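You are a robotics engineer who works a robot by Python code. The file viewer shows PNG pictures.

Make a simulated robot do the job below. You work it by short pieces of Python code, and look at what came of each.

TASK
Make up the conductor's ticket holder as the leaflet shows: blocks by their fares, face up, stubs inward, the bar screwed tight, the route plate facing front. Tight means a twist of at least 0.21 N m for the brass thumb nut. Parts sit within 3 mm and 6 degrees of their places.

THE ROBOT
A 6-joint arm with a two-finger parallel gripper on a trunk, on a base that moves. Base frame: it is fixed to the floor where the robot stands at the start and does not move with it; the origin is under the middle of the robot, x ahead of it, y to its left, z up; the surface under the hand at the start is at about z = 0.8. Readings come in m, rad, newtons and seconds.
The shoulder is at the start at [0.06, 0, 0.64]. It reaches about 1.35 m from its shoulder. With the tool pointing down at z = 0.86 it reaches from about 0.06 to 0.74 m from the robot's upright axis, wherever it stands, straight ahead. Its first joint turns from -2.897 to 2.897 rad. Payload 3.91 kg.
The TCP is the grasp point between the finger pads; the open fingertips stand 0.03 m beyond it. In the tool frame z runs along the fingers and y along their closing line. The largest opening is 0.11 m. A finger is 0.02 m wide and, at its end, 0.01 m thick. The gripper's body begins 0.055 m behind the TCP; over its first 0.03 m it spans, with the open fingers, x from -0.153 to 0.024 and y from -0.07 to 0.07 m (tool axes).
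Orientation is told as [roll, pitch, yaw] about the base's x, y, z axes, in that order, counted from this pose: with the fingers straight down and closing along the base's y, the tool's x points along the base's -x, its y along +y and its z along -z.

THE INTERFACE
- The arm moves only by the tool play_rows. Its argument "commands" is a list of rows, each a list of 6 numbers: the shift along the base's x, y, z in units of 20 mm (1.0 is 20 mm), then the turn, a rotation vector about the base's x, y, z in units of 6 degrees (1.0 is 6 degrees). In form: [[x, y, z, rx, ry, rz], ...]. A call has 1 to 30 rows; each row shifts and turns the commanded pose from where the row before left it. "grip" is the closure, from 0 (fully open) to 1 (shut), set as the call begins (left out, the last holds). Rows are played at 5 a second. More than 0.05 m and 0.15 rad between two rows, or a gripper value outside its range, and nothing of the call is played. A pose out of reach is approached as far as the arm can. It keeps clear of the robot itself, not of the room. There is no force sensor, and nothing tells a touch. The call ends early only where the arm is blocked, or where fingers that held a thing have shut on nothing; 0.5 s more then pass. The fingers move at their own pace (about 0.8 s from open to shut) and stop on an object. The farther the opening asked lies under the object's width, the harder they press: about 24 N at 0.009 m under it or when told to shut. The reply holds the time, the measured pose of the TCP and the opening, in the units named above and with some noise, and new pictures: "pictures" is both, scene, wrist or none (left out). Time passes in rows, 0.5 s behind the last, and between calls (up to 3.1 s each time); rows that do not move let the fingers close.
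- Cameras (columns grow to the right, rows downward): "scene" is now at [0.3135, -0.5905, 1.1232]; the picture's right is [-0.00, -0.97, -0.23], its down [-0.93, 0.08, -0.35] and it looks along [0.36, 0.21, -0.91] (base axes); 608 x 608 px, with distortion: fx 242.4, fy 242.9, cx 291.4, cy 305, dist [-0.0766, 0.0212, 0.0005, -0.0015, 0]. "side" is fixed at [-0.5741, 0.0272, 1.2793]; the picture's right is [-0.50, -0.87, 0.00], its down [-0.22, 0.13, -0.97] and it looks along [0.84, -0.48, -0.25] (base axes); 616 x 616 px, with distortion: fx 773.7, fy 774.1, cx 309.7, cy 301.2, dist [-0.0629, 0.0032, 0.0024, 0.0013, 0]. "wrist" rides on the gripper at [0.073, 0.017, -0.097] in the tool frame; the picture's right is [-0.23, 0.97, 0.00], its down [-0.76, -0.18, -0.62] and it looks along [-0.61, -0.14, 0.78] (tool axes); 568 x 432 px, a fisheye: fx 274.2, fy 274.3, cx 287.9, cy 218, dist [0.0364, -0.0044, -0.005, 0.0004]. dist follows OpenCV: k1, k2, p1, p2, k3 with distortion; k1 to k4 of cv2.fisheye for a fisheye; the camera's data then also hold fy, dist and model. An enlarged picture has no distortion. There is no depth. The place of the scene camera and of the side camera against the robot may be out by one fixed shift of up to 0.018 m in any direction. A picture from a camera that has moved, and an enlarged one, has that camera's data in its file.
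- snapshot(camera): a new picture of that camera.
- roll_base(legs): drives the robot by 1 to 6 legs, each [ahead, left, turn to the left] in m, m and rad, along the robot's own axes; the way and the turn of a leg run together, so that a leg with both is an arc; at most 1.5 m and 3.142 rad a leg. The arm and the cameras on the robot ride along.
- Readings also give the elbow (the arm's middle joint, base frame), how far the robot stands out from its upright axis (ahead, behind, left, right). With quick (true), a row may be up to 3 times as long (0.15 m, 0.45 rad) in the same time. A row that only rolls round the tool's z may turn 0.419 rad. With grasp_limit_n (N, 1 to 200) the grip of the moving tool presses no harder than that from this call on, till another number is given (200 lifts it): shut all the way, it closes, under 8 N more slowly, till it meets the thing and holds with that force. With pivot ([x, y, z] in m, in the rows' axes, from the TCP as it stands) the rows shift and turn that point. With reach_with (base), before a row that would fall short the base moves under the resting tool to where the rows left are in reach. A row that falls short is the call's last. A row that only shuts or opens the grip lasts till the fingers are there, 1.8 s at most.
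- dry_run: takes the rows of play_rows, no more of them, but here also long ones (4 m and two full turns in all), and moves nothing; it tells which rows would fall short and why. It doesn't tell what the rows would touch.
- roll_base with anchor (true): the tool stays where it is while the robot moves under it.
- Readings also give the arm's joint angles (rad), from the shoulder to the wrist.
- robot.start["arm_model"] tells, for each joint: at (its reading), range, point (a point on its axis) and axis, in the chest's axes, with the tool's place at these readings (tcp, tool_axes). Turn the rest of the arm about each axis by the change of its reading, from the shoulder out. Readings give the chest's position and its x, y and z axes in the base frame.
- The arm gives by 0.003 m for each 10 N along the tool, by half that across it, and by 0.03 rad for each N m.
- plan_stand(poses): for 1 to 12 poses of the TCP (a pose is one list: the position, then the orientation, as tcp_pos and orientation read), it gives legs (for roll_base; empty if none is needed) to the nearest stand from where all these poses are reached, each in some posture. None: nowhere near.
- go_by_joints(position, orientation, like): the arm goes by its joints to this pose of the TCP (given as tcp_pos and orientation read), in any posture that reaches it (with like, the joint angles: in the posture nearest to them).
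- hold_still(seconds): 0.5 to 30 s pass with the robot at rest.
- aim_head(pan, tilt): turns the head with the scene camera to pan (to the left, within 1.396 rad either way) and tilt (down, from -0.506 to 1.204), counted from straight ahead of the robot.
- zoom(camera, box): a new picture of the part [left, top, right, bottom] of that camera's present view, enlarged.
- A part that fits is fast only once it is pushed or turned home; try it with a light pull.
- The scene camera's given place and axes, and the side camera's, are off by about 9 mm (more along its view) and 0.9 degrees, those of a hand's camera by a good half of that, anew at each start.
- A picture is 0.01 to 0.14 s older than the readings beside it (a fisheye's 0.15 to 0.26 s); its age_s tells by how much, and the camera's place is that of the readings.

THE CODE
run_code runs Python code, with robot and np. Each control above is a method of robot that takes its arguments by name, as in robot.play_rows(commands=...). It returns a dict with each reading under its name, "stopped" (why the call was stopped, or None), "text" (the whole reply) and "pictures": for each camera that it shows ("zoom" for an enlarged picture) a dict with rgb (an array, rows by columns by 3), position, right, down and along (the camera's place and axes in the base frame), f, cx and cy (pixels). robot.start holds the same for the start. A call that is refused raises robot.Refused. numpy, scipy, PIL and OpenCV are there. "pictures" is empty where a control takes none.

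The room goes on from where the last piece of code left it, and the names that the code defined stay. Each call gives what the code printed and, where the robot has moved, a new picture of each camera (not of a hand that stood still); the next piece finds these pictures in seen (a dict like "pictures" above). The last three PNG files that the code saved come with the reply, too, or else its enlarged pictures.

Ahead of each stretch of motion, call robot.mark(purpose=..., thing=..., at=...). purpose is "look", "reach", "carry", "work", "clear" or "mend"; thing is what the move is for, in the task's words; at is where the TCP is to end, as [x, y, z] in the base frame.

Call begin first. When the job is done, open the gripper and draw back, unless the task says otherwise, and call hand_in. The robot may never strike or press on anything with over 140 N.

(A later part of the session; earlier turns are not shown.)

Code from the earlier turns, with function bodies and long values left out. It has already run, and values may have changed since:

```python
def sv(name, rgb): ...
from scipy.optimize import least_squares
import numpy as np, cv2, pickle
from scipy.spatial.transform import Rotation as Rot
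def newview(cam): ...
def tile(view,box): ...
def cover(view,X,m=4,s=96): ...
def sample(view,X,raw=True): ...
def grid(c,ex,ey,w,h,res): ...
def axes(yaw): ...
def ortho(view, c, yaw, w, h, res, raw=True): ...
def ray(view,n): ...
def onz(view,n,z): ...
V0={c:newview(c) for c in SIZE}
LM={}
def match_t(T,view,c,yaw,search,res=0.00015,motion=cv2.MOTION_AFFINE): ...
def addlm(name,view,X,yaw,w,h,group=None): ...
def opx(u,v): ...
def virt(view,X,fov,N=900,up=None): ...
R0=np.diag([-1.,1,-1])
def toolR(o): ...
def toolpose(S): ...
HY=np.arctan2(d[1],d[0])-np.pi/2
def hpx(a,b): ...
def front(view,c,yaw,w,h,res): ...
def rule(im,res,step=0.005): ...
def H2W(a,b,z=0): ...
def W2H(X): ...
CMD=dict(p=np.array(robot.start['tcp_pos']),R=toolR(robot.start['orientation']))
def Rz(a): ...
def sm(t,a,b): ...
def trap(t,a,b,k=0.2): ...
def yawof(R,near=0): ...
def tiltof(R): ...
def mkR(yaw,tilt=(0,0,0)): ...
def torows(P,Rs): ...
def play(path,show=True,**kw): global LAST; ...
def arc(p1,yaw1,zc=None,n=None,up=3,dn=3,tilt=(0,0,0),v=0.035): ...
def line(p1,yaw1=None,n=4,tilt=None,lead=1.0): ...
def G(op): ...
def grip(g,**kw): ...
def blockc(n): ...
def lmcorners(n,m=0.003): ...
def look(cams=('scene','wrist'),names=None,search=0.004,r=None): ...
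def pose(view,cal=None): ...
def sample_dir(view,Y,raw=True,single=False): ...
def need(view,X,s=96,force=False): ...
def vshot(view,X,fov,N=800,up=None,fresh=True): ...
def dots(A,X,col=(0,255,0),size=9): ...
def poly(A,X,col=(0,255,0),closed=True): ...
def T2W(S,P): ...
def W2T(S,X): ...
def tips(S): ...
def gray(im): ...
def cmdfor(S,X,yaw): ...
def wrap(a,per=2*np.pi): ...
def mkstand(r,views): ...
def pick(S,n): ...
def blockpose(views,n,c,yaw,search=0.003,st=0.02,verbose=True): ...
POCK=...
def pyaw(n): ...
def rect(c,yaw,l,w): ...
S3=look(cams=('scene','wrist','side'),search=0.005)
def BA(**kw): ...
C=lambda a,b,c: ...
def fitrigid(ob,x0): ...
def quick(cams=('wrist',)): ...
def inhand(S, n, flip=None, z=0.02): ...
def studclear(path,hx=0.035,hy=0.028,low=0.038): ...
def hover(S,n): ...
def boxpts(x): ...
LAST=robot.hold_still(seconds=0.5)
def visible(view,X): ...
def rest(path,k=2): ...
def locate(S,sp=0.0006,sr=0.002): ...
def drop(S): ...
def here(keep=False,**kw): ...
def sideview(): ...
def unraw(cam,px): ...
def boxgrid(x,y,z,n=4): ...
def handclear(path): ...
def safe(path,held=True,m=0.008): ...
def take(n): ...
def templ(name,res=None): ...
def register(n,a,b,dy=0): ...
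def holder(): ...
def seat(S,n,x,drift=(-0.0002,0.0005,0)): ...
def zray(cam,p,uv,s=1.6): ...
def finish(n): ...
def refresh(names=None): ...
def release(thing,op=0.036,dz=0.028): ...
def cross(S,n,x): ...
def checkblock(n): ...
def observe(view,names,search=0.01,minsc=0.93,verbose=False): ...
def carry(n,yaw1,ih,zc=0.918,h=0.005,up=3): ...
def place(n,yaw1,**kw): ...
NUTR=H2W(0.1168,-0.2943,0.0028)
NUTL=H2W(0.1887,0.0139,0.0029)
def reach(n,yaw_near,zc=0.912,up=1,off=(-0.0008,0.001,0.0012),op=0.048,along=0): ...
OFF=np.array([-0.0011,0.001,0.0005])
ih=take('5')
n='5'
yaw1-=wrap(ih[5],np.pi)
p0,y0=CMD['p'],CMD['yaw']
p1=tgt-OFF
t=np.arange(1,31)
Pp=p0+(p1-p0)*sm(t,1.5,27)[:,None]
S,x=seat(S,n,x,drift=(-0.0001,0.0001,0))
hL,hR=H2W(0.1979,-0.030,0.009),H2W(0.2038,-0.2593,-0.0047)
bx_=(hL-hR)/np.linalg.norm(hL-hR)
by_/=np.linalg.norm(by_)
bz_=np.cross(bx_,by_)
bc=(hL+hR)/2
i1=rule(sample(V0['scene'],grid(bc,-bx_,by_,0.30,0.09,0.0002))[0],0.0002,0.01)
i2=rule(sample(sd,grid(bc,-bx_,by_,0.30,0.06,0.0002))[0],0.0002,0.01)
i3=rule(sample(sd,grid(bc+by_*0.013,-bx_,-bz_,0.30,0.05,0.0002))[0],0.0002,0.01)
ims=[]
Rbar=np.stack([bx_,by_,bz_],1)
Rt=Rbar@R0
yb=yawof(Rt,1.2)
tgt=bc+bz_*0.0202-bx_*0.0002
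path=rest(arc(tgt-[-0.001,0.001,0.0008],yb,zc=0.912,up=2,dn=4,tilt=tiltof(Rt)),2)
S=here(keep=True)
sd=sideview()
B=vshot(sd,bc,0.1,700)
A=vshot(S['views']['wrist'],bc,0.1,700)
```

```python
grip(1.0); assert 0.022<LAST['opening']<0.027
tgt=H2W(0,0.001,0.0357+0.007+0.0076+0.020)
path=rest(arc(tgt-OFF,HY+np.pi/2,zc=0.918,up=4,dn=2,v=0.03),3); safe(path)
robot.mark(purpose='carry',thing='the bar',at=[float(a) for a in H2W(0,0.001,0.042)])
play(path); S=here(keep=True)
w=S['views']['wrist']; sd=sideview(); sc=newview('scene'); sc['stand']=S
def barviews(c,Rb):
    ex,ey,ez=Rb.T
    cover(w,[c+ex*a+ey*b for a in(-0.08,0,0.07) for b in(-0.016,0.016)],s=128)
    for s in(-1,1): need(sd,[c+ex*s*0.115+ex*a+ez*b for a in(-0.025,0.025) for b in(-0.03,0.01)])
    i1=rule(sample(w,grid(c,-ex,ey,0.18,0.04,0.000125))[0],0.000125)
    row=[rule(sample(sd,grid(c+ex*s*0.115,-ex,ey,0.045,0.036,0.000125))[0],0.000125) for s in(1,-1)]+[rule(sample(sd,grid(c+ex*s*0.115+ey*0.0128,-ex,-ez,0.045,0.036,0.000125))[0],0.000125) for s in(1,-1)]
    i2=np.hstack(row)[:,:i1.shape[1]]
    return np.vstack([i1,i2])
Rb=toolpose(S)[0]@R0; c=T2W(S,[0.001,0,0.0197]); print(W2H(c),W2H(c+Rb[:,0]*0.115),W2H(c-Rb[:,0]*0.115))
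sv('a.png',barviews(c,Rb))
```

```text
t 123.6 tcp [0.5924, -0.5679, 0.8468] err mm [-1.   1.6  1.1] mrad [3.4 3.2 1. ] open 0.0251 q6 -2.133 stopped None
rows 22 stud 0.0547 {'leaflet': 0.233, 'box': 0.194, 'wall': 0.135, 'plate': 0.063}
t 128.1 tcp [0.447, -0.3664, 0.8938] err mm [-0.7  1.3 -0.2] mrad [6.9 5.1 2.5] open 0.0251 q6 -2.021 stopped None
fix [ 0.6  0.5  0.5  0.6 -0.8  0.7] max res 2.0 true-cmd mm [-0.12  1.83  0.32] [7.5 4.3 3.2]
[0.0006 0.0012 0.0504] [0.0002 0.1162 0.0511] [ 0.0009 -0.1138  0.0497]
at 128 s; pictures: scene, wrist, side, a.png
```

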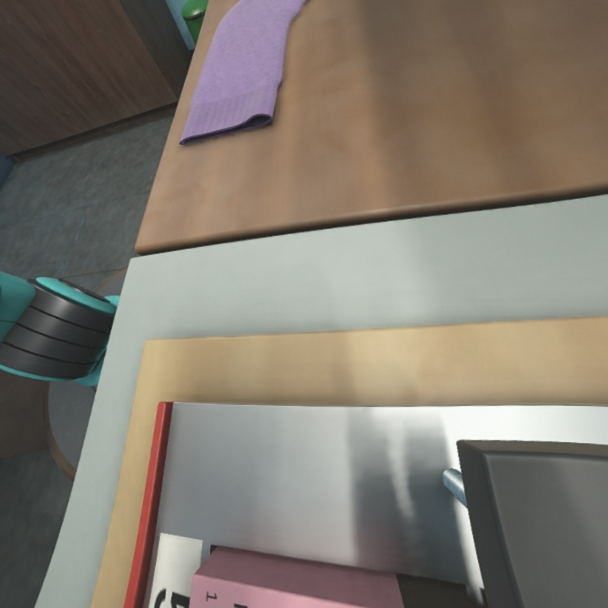

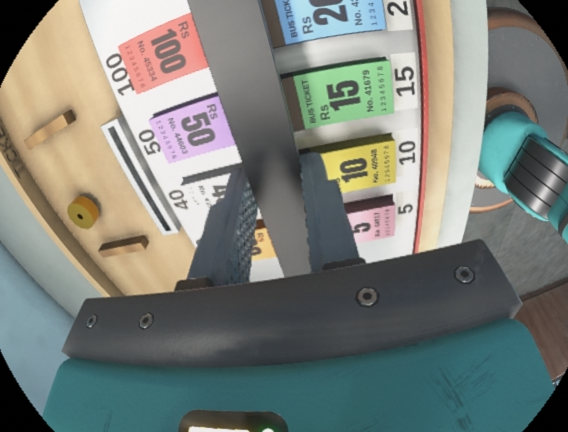

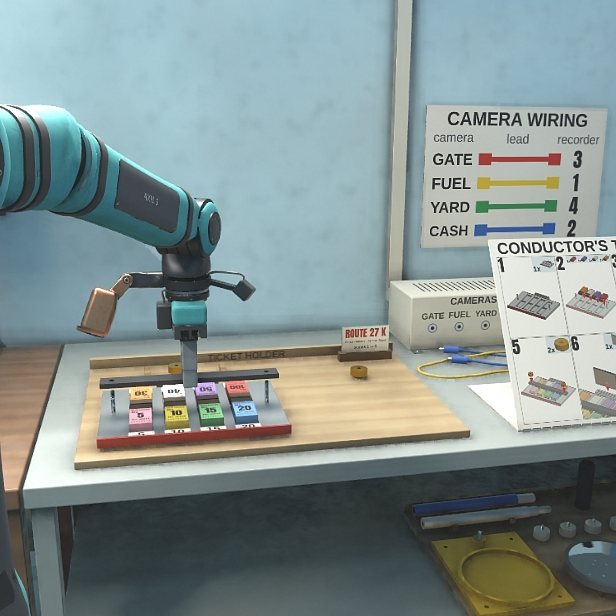

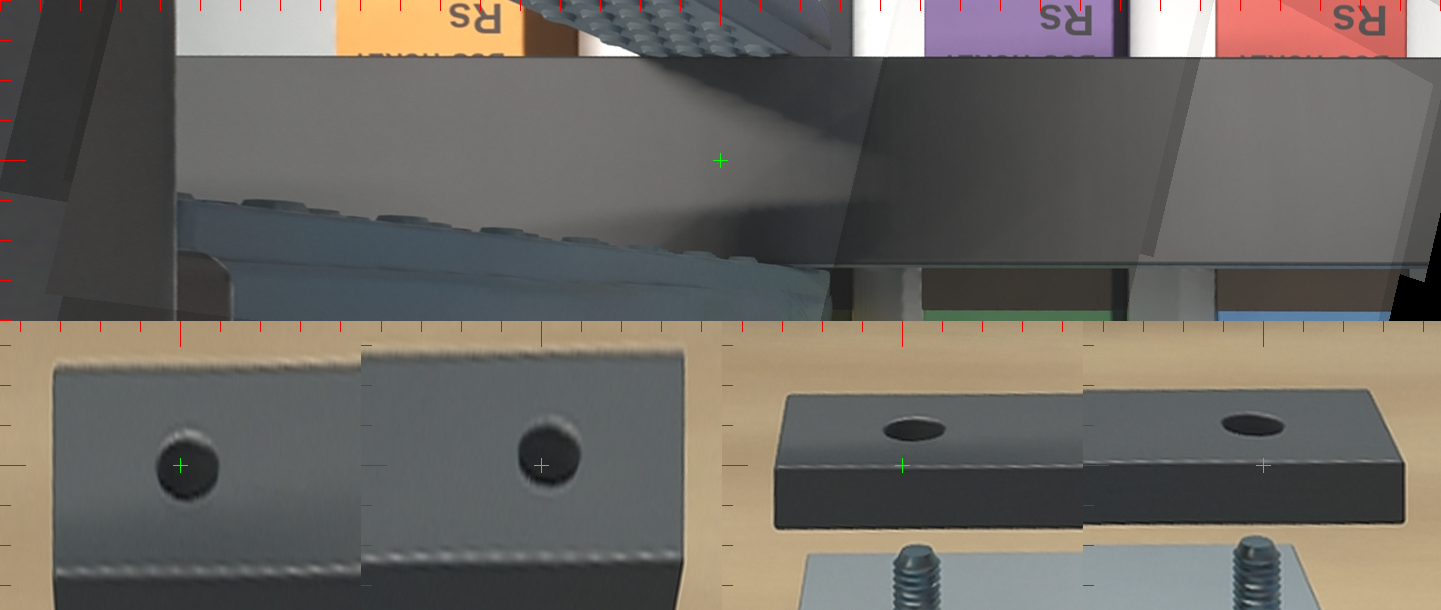

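```python
u,v=axes(HY); d=-0.0004*u-0.0005*v+[0,0,-0.0288]
play(rest(line(CMD['p']+d,CMD['yaw']-0.002,n=8,lead=0.3),1))
S=here(); print('tcp in holder',W2H(toolpose(S)[1]))
sd=sideview(); sv('b.png',vshot(sd,H2W(0,0,0.015),0.29,1100)[0][300:800])
```

```text
t 130.2 tcp [0.4471, -0.3659, 0.8667] err mm [-0.1  2.2  1.5] mrad [7.2 2.9 5.5] open 0.0251 q6 -2.023 stopped None
fix [-1.  -0.8 -0.1  0.8  0.7  0. ] max res 1.5 true-cmd mm [-1.06  1.32  1.42] [8.  3.6 5.5]
tcp in holder [-0.0005  0.0008  0.0424]
at 130 s; pictures: scene, wrist, side, b.png
```

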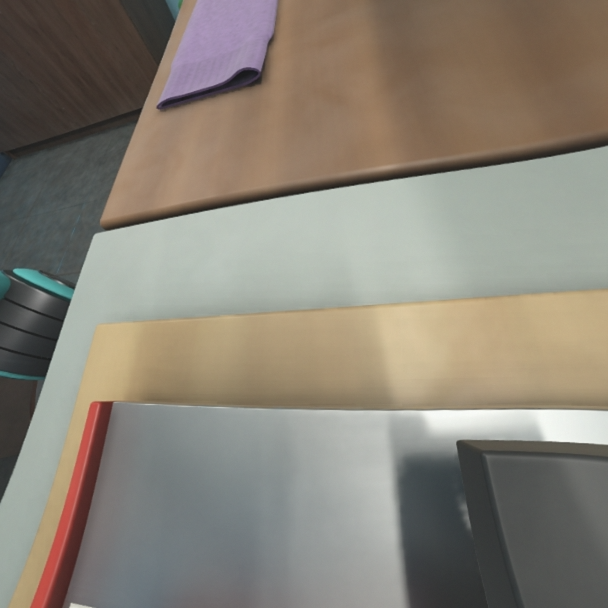

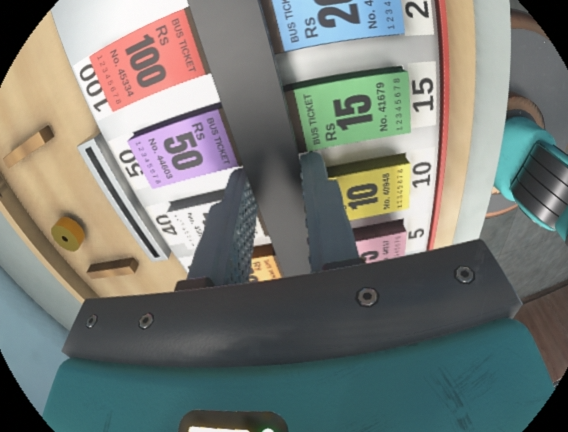

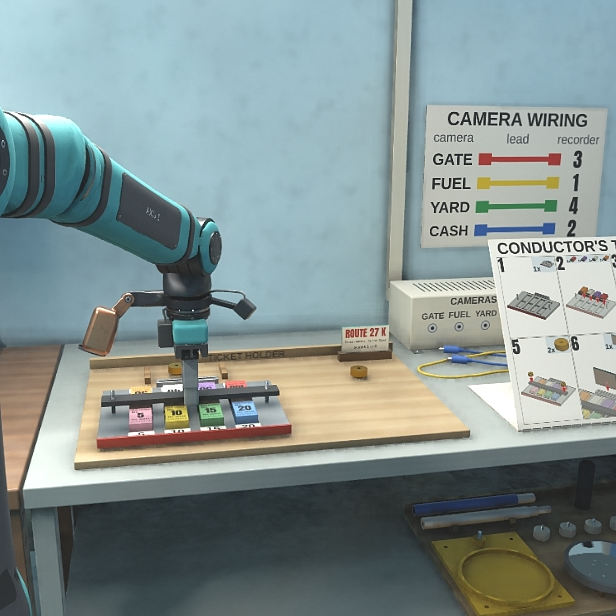

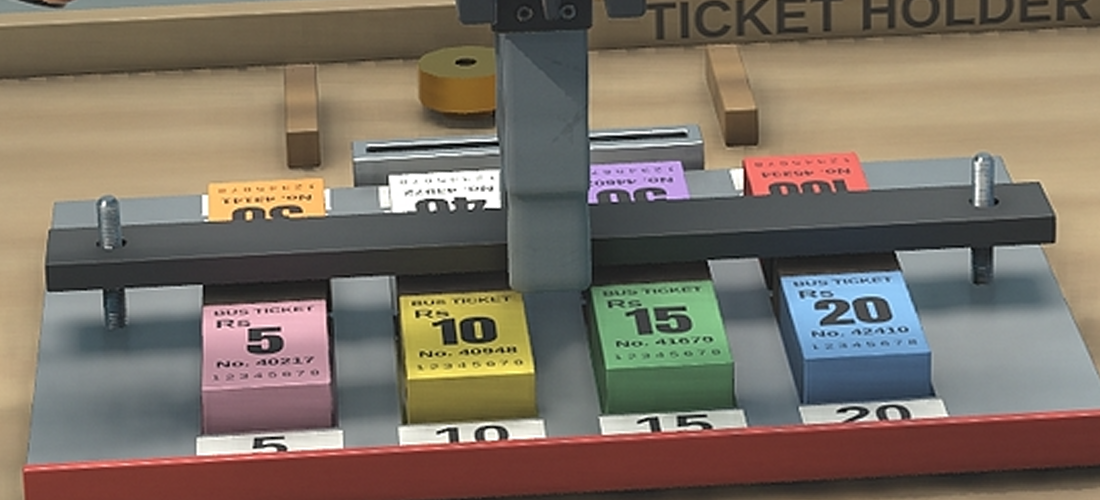

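```python
release('the bar',op=0.042,dz=0.025)
sd=sideview(); refresh()
sv('b.png',vshot(sd,H2W(0,0,0.015),0.29,1100)[0][300:800])
rows=[]
for X in(NUTL,NUTR):
    need(sd,[X+[0,0.03,0.02],X-[0,0.03,0.03]])
    rows.append(np.hstack([rule(ortho(V0['scene'],X,0,0.04,0.04,0.0001)[0],0.0001),rule(ortho(sd,X,0,0.04,0.04,0.0001)[0],0.0001),rule(virt(sd,X,0.0601,601)[0][200:,100:501],0.0001)]))
sv('a.png',np.vstack(rows))
for px in [(125,88),(148,113),(100,180),(72,75)]:
    n_=unraw('scene',px); print('crate',W2H(onz(V0['scene'],n_,0.8)),W2H(onz(V0['scene'],n_,0.9)))
ims=[]
for s in(1,-1):
    X=H2W(-0.0128,s*0.115,0.019); need(sd,[X+[0,0.03,0.03],X-[0,0.03,0.03]]); ims.append(rule(front(sd,X,HY,0.05,0.05,0.0001),0.0001))
sv('c.png',np.hstack(ims))
```

```text
t 132.0 tcp [0.4448, -0.3655, 0.8908] err mm [-2.4  2.6  0.6] mrad [ 6.  -4.1  3.5] open 0.0422 q6 -2.026 stopped None
moved P40b [ 1.54 -0.22  0.  ]
moved P10a [-0.86  0.93  0.  ]
moved P10b [-0.8   1.05  0.  ]
crate [ 0.5733  0.5784 -0.0242] [0.3652 0.3073 0.0758]
crate [ 0.447   0.3979 -0.0242] [0.2797 0.1852 0.0758]
crate [ 0.2123  0.4062 -0.0242] [0.121  0.1908 0.0758]
crate [ 0.6837  0.934  -0.0242] [0.4398 0.5478 0.0758]
at 132 s; pictures: scene, wrist, side, b.png, a.png, c.png
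```

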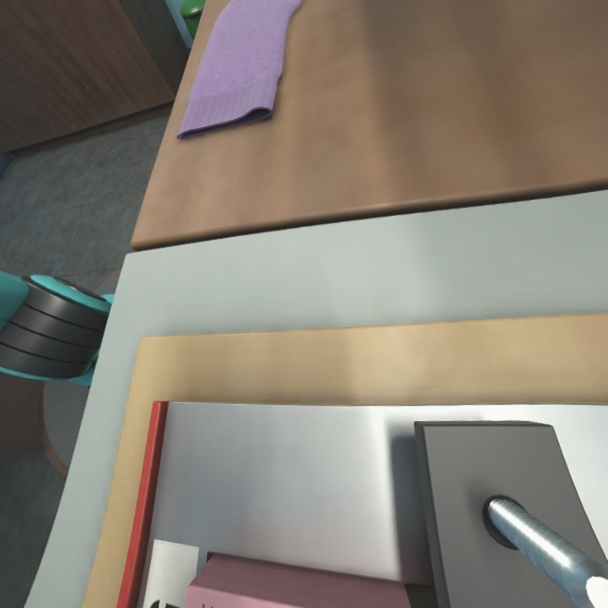

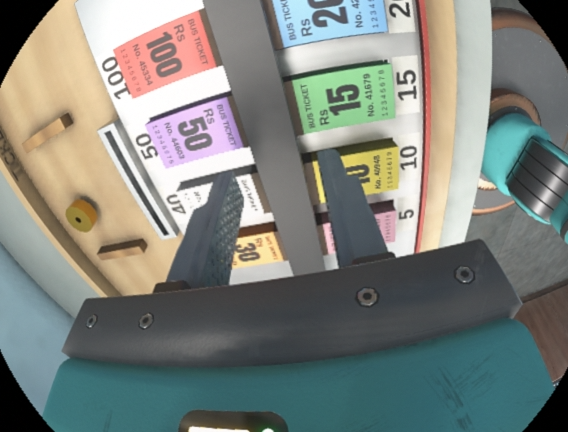

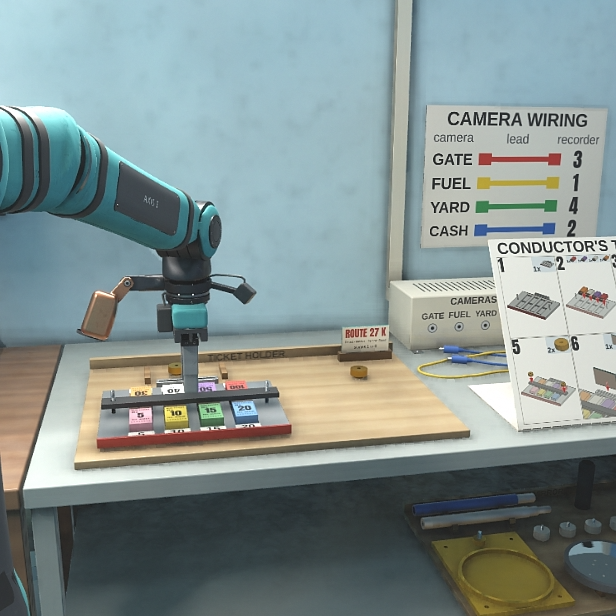

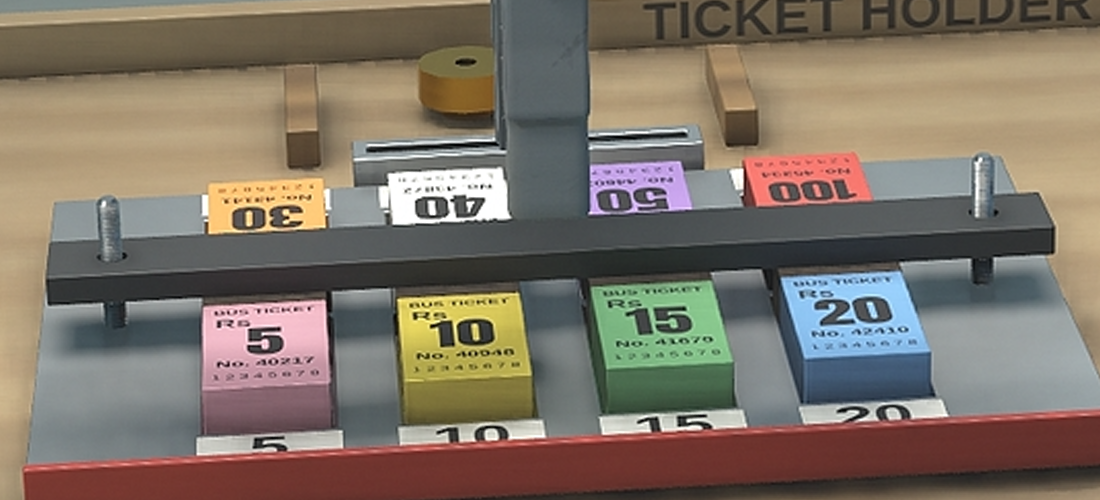

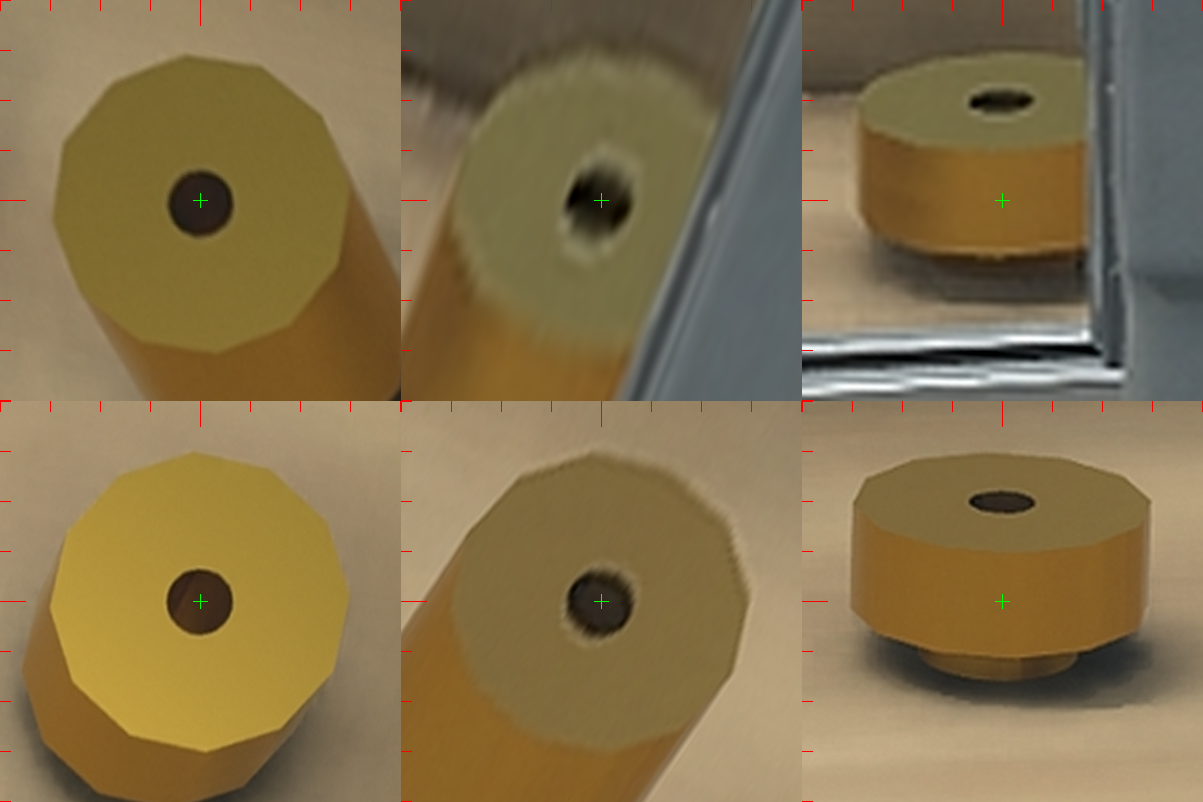

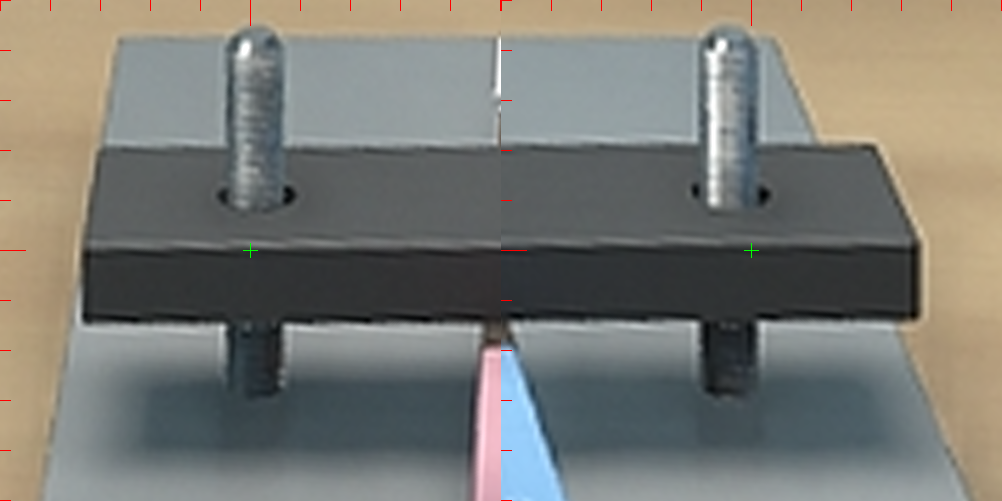

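```python
for k in list(LM):
    if k[0]=='P' and (k.startswith('P10a') or k in('P10b','P40a','P40b')): LM[k]['live']=False
print([k for k in LM if LM[k].get('live',True)])
NUTL=NUTL+[-0.0003,0,0]
TILT=np.array([-0.002,-0.002,0])
tgt=NUTL+[0,0,0.0195]
path=rest(arc(tgt-[-0.001,0.0013,0.0012],np.radians(110.4),zc=0.903,up=1,dn=4,tilt=TILT),2); safe(path,False,0.006)
robot.mark(purpose='reach',thing='the left brass thumb nut',at=[float(a) for a in tgt])
play(path,grip=G(0.042)); S=here(keep=True); print('nut in tool',W2T(S,NUTL)*1000)
w=S['views']['wrist']; A=vshot(w,NUTL,0.07,700); dots(A,NUTL,(255,0,0)); sv('a.png',A[0])
```

```text
['L30', 'L40', 'L50', 'L100', 'L5', 'L10', 'L15', 'L20', 'P100a', 'P100b', 'P50a', 'P50b', 'P30a', 'P30b', 'P20a', 'P20b', 'P15a', 'P15b', 'P5a', 'P5b']
rows 16 stud 0.1018 {'leaflet': 0.362, 'box': 0.349, 'wall': 0.145, 'plate': 0.197}
t 135.4 tcp [0.6288, -0.4119, 0.8457] err mm [-2.   2.   0.3] mrad [2.2 4.2 3.2] open 0.0422 q6 -2.557 stopped None
fix [ 1.4  0.3  0.1  0.1  0.3 -0.2] max res 0.8 true-cmd mm [-0.57  2.31  0.38] [2.3 4.5 3. ]
nut in tool [ 0.8139  0.7197 18.6769]
at 135 s; pictures: scene, wrist, side, a.png
```

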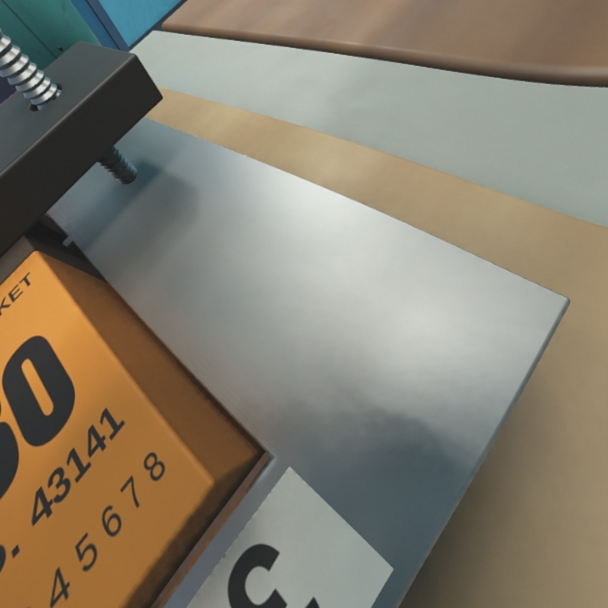

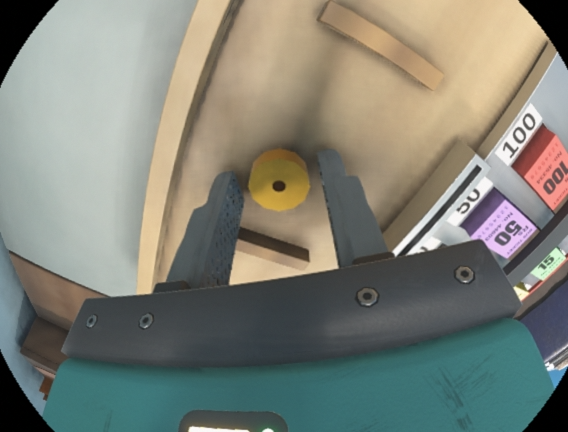

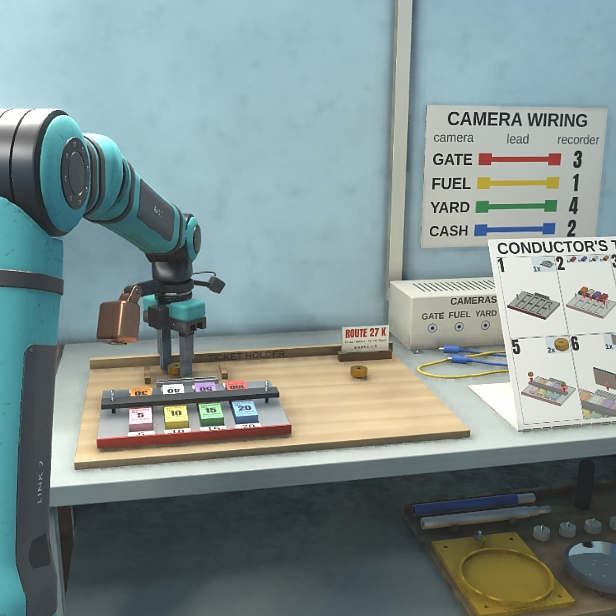

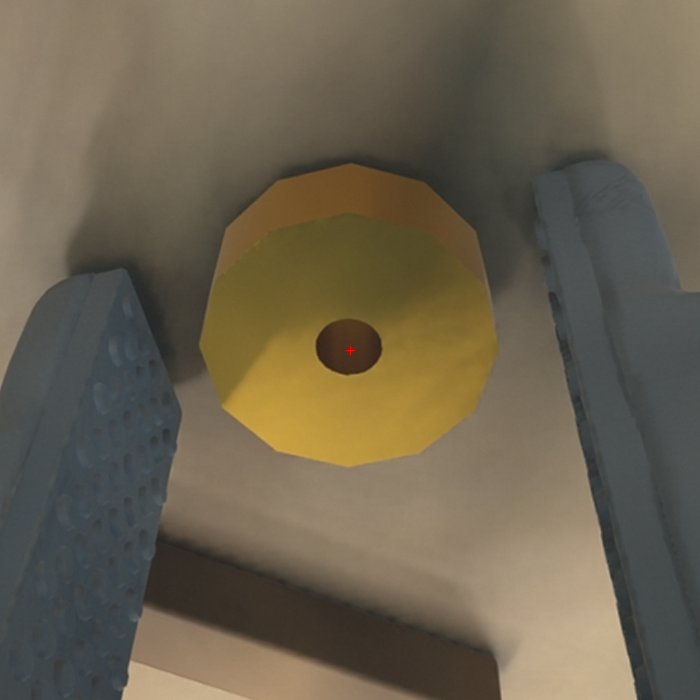

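```python
src7=r'''
NUT=dict(R=0.015,h=0.0116,r=0.0033)
def edgepts(view,P,N,rng=0.0012,res=0.00005,minG=2.0):
    # P: (k,3) points, N: (k,3) search directions; returns offsets and strength
    s=np.arange(-int(rng/res),int(rng/res)+1)*res
    im,ok=sample(view,P[:,None,:]+s[None,:,None]*N[:,None,:]); im=im.astype(np.float32)
    from scipy.ndimage import gaussian_filter1d as gf
    g=np.linalg.norm(gf(im,2.0,axis=1,order=1,mode='nearest'),axis=2); i=g[:,3:-3].argmax(1)+3; k=np.arange(len(P))
    a,b,c=g[k,i-1],g[k,i],g[k,i+1]; off=s[i]+res*np.clip(0.5*(a-c)/(a-2*b+c-1e-9),-1,1)
    return off,(b>minG)&ok.all(1)&(i>3)&(i<len(s)-4)
def nutmodel(view,x):
    Rb=Rot.from_rotvec([x[3],x[4],0]).as_matrix()@Rz(x[5]); cam=Rb.T@(pose(view)[1]-x[:3]); E=[]
    for a in np.arange(24)*np.pi/12:
        n=np.array([np.cos(a),np.sin(a),0]); E.append((n*NUT['r'],n,0))
    ap=NUT['R']*np.cos(np.pi/12)
    for a in np.arange(12)*np.pi/6:
        n=np.array([np.cos(a),np.sin(a),0]); t=np.array([-n[1],n[0],0]); f=(cam-n*ap)@n/np.linalg.norm(cam)
        if abs(f)<0.06: continue
        for s in(-0.0027,-0.0009,0.0009,0.0027): E.append((n*ap+t*s-[0,0,NUT['h']*(f>0)],n,int(f>0)))
    return np.array([e[0] for e in E]),np.array([e[1] for e in E]),np.array([e[2] for e in E])
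def nutpose(views,c,yaw,tilt=(0,0),st=0.01,sz=0.003,verbose=True,rng0=0.002,freeh=False):
    x=np.r_[c,tilt,yaw,0]; x0=x.copy()
    RB=lambda x: Rot.from_rotvec([x[3],x[4],0]).as_matrix()@Rz(x[5])
    for rng in(rng0,0.001,0.0006,0.0005):
        ob=[]
        for v in views:
            Pm,Nm,low=nutmodel(v,x); Rb=RB(x); P=x[:3]+Pm@Rb.T; N=Nm@Rb.T; T=np.cross(Rb[:,2],N); o=pose(v)[1]
            D=(P-o)/np.linalg.norm(P-o,axis=1)[:,None]; M=np.cross(D,T); M/=np.linalg.norm(M,axis=1)[:,None]
            off,ok=edgepts(v,P,M,rng); Q=P+off[:,None]*M; pl=np.cross(Q-o,T); pl/=np.linalg.norm(pl,axis=1)[:,None]
            ob.append((Pm[ok],pl[ok],o,low[ok]))
        def f(x):
            Rb=RB(x)
            return np.r_[np.concatenate([((x[:3]+(Pm-np.outer(low,[0,0,x[6]]))@Rb.T-o)*pl).sum(1) for Pm,pl,o,low in ob])/0.00006,(x[3:5]-x0[3:5])/st,(x[2]-x0[2])/sz,x[6]/(0.002 if freeh else 1e-6)]
        s=least_squares(f,x,x_scale=1e-3,loss='cauchy' if rng<0.0011 else 'soft_l1',f_scale=1.5); x=s.x
    if verbose: print('nut pts',len(s.fun)-4,'inl',int((np.abs(s.fun[:-4])<2).sum()),'top in holder mm',np.round(W2H(x[:3])*1000,2),'tilt deg',np.degrees(x[3:5]).round(2),'yaw%30',(np.degrees(x[5])%30).round(2),'dh',round(x[6]*1000,2))
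    return x
def drawnut(A,x):
    Rb=Rot.from_rotvec([x[3],x[4],0]).as_matrix()@Rz(x[5]); a=(np.arange(12)+.5)*np.pi/6; ring=np.stack([np.cos(a),np.sin(a),0*a],1)
    dots(A,x[:3]+(ring*NUT['R'])@Rb.T,size=7); dots(A,x[:3],size=7); return A[0]
'''
exec(src7)
x=nutpose([w],NUTL,CMD['yaw'],st=0.0005,freeh=True); NUT['h']+=x[6]; print(NUT,W2H(NUTL),W2T(S,x[:3])*1000)
grip(1.0); assert 0.026<LAST['opening']<0.031
S=quick(); w=S['views']['wrist']; A=vshot(w,T2W(S,[0.001,0,0.0185]),0.045,500)
x=nutpose([w],T2W(S,[0.001,0,0.0185]),CMD['yaw']); ih=W2T(S,x[:3]); print('in tool',ih*1000); sv('a.png',drawnut(A,x))
STUD={'L':H2W(0,0.115,0.0357),'R':H2W(0,-0.115,0.0357)}
yaw1=np.radians(134); tgt=STUD['L']+[0,0,0.0158+0.005]-mkR(yaw1)@ih
path=rest(arc(tgt-[-0.001,0.0015,0.0005],yaw1,zc=0.915,up=3,dn=2,tilt=TILT,v=0.03),3); print(robot.dry_run(commands=torows(*path[:2]))['text'],handclear(path),studclear(path,0.015,0.028,0.035))
robot.mark(purpose='carry',thing='the left brass thumb nut',at=[float(a) for a in tgt-[0,0,0.007]])
play(path); S=here(keep=True)
def nutlook(S,c=None,yaw=None,side=True,name='a.png'):
    w=S['views']['wrist']; sd=sideview(); c=T2W(S,ih) if c is None else c; yaw=yawof(toolpose(S)[0]) if yaw is None else yaw
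    A=vshot(w,c,0.05,600); B=vshot(sd,c-[0,0,0.012],0.07,600)
    x=nutpose([w],c,yaw,tilt=tiltof(toolpose(S)[0])[:2]); print('  in tool mm',np.round(W2T(S,x[:3])*1000,2),'yaw in tool',np.degrees(wrap(x[5]-yawof(toolpose(S)[0]),np.pi/6)).round(2))
    sv(name,np.hstack([drawnut(A,x),drawnut(B,x)])); return x
x=nutlook(S,name='b.png')
```

```text
nut pts 64 inl 64 top in holder mm [188.72  13.54   2.88] tilt deg [ 0. -0.] yaw%30 20.95 dh -0.56
{'R': 0.015, 'h': np.float64(0.011037518296757545), 'r': 0.0033} [0.1884 0.0138 0.0029] [ 1.2136  0.6466 18.6944]
t 135.9 tcp [0.6293, -0.4118, 0.8458] err mm [-1.5  2.1  0.4] mrad [4.1 4.9 3.2] open 0.028 q6 -2.557 stopped None
nut pts 60 inl 59 top in holder mm [188.27  13.65   3.69] tilt deg [ 0.16 -0.03] yaw%30 21.39 dh 0.0
in tool [ 0.9975  0.008  17.9046]
every row is in reach {'leaflet': 0.411, 'box': 0.349, 'wall': 0.145, 'plate': 0.198} 0.0029022796581658072
t 139.9 tcp [0.4798, -0.2575, 0.8989] err mm [-2.2  1.5  0.8] mrad [-0.2 -0.1  4.3] open 0.028 q6 -2.894 stopped None
fix [ 0.4  0.5  0.2  1.3 -0.1 -0.3] max res 1.6 true-cmd mm [-1.79  2.06  0.96] [ 1.1 -0.2  4. ]
nut pts 63 inl 59 top in holder mm [ -0.92 115.26  56.88] tilt deg [ 0.12 -0.43] yaw%30 15.0 dh -0.0
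  in tool mm [ 0.97  0.06 17.98] yaw in tool 0.77
at 140 s; pictures: scene, wrist, side, a.png, b.png
```

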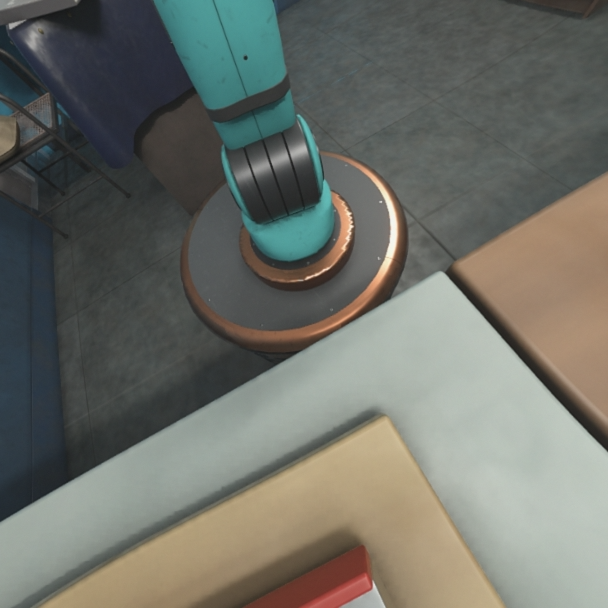

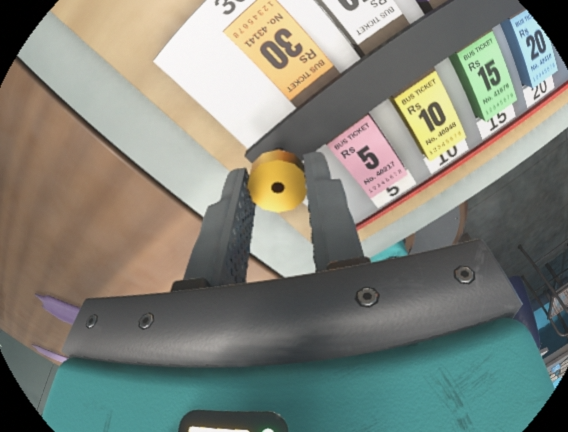

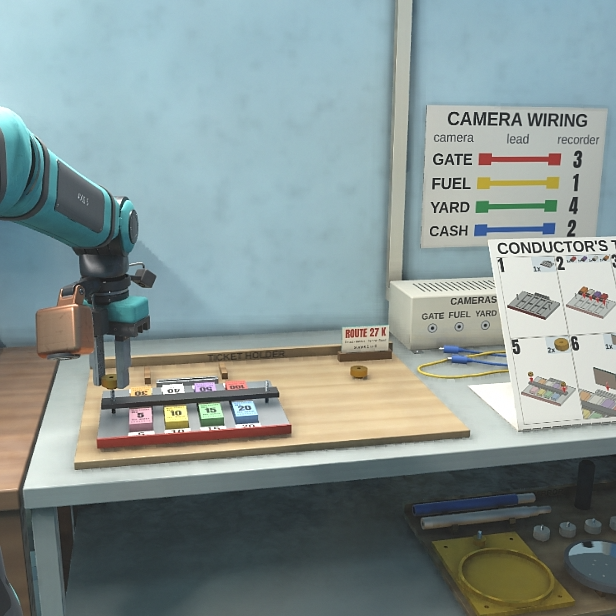

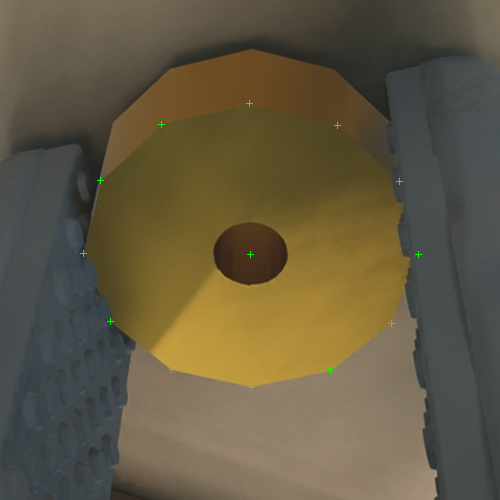

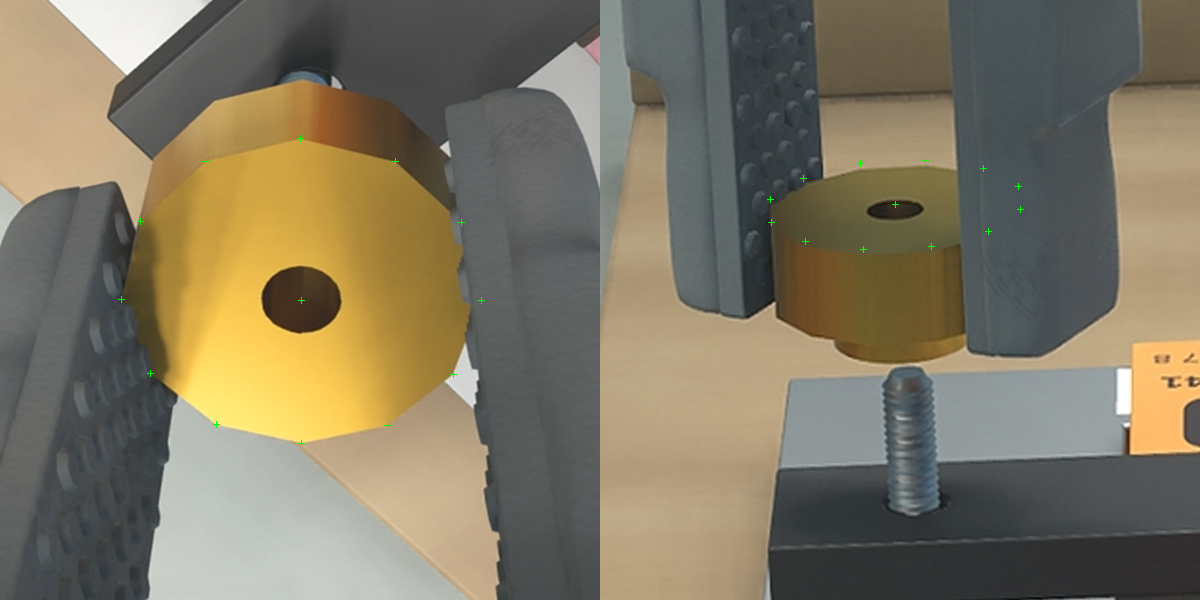

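```python
u,v=axes(HY)
play(rest(line(CMD['p']+0.0011*u-0.0004*v+[0,0,-0.0095],n=5,lead=0.4),2))
def nutlook(S,c=None,yaw=None,name='a.png',both=True):
    w=S['views']['wrist']; sd=sideview(); c=T2W(S,ih) if c is None else c; yaw=yawof(toolpose(S)[0]) if yaw is None else yaw
    A=vshot(w,c,0.05,500); B=vshot(sd,c-[0,0,0.012],0.06,500)
    x=nutpose([w],c,yaw,tilt=tiltof(toolpose(S)[0])[:2])
    if both: x=nutpose([w,sd],x[:3],x[5],tilt=x[3:5],rng0=0.001)
    print('  in tool mm',np.round(W2T(S,x[:3])*1000,2),'yaw in tool',np.degrees(wrap(x[5]-yawof(toolpose(S)[0]),np.pi/6)).round(2))
    sv(name,np.hstack([drawnut(A,x),drawnut(B,x)])); return x
S=here(); x=nutlook(S)
```

```text
t 141.4 tcp [0.4818, -0.2584, 0.8896] err mm [-1.2  1.4  1. ] mrad [0.6 0.6 4.3] open 0.028 q6 -2.892 stopped None
fix [-0.1  1.1  0.7  0.8  0.  -0.7] max res 1.2 true-cmd mm [-1.23  2.47  1.65] [1.4 0.6 3.6]
nut pts 62 inl 58 top in holder mm [  0.56 115.42  48.06] tilt deg [ 0.08 -0.33] yaw%30 14.94 dh 0.0
nut pts 109 inl 106 top in holder mm [  0.34 115.6   47.59] tilt deg [ 0.03 -0.36] yaw%30 15.0 dh 0.0
  in tool mm [ 0.69  0.01 18.47] yaw in tool 0.8
at 141 s; pictures: scene, wrist, side, a.png
```

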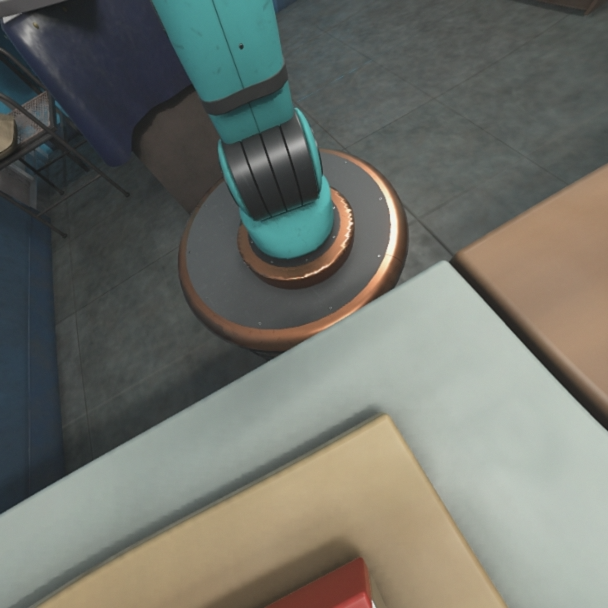

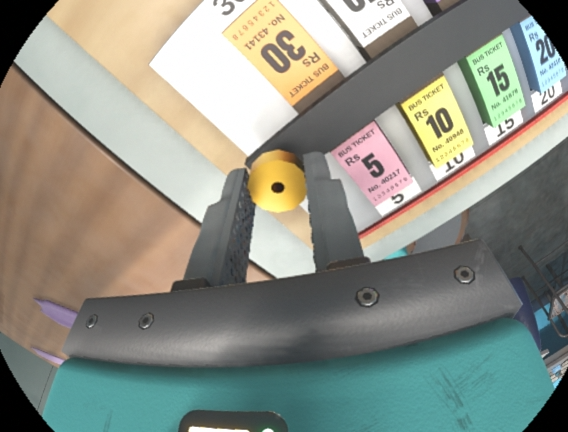

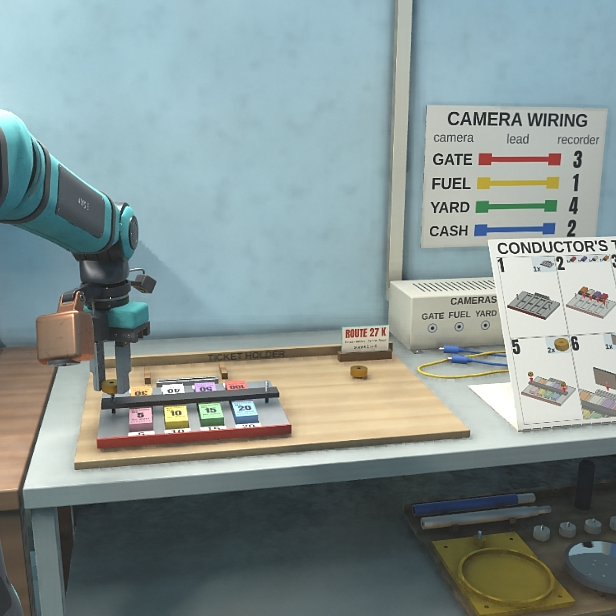

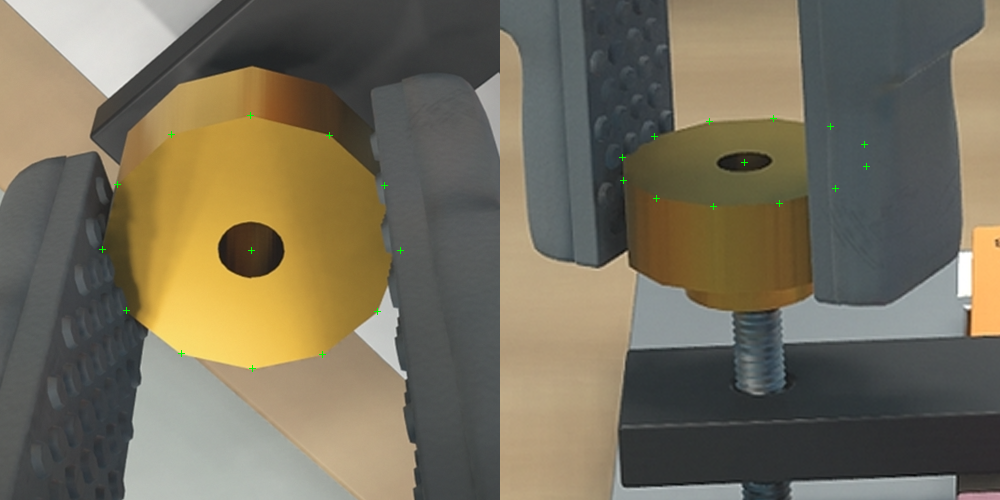

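```python
ih=np.array([0.0007,0,0.0185]); NUT['R']=0.01505
play(rest(line(CMD['p']-0.0003*u-0.0005*v+[0,0,-0.004],n=3,lead=0.5),2))
S=here(); x=nutlook(S)
```

```text
t 142.5 tcp [0.4814, -0.2577, 0.8862] err mm [-1.1  2.4  1.6] mrad [-0.2 -0.1  4.3] open 0.028 q6 -2.892 stopped None
fix [ 0.  -0.  -0.1  1.5  0.4 -0.7] max res 1.5 true-cmd mm [-1.1   2.42  1.49] [1.3 0.3 3.5]
nut pts 62 inl 57 top in holder mm [  0.29 115.03  43.66] tilt deg [ 0.05 -0.43] yaw%30 15.02 dh -0.0
nut pts 103 inl 97 top in holder mm [  0.08 115.2   43.17] tilt deg [ 0.22 -0.23] yaw%30 15.09 dh 0.0
  in tool mm [ 0.54 -0.04 18.73] yaw in tool 0.89
at 143 s; pictures: scene, wrist, side, a.png
```

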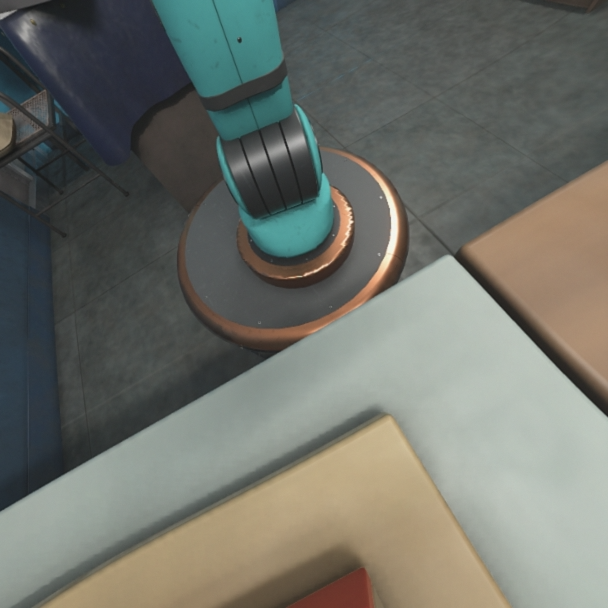

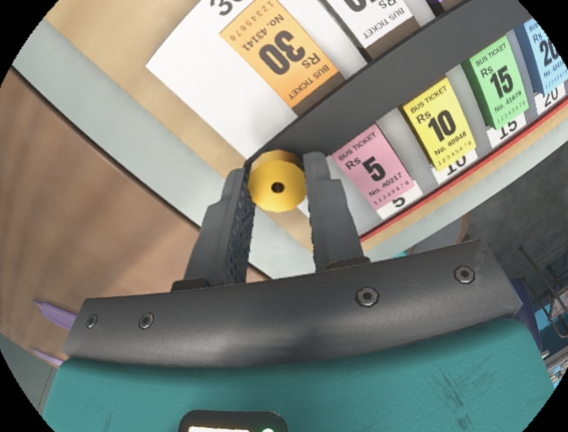

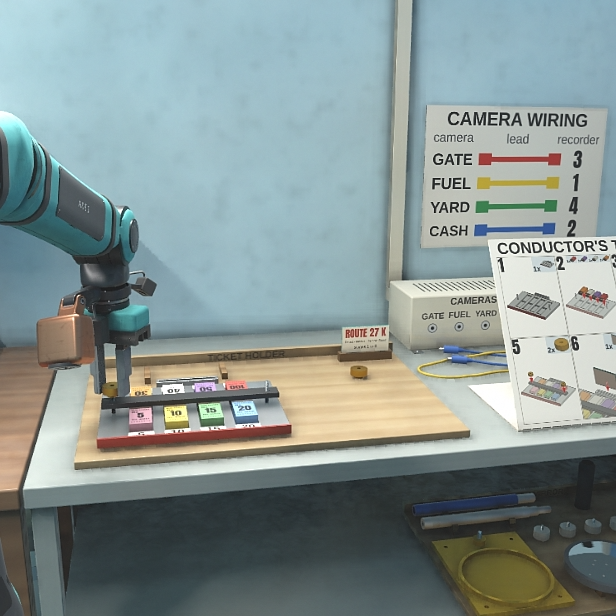

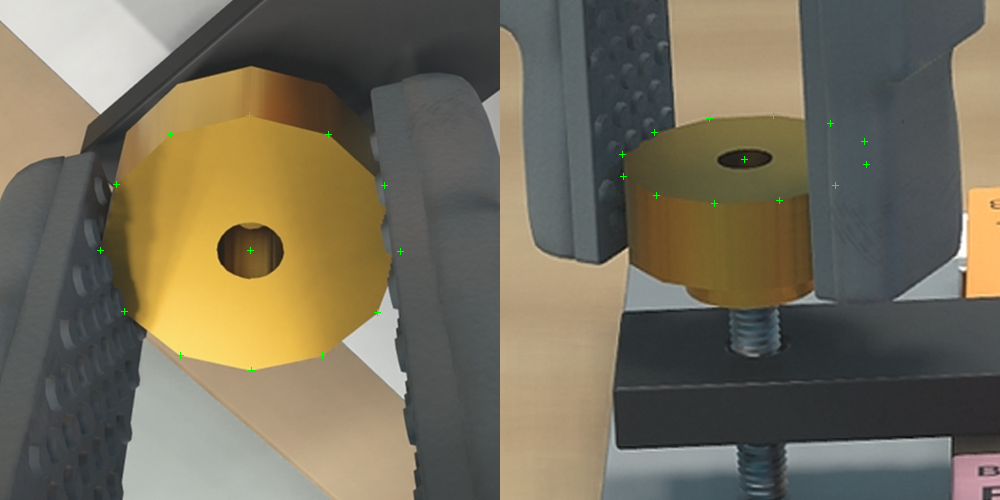

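```python
play(rest(line(CMD['p']+[0,0,-0.0065],n=4),2))
S=here(); x=nutlook(S)
```

```text
t 143.8 tcp [0.4826, -0.2587, 0.8839] err mm [0.1 1.4 5.8] mrad [ 1.2 -1.5  4.3] open 0.0278 q6 -2.894 stopped None
fix [-1.2  1.  -1.5 -0.   0.  -0.8] max res 1.3 true-cmd mm [-1.15  2.43  4.25] [ 1.2 -1.5  3.5]
nut pts 60 inl 59 top in holder mm [  0.25 115.09  39.87] tilt deg [ 0.14 -0.15] yaw%30 16.34 dh -0.0
nut pts 108 inl 105 top in holder mm [  0.17 115.18  39.67] tilt deg [ 0.13 -0.03] yaw%30 16.49 dh 0.0
  in tool mm [ 0.66 -0.07 18.48] yaw in tool 2.29
at 144 s; pictures: scene, wrist, side, a.png
```

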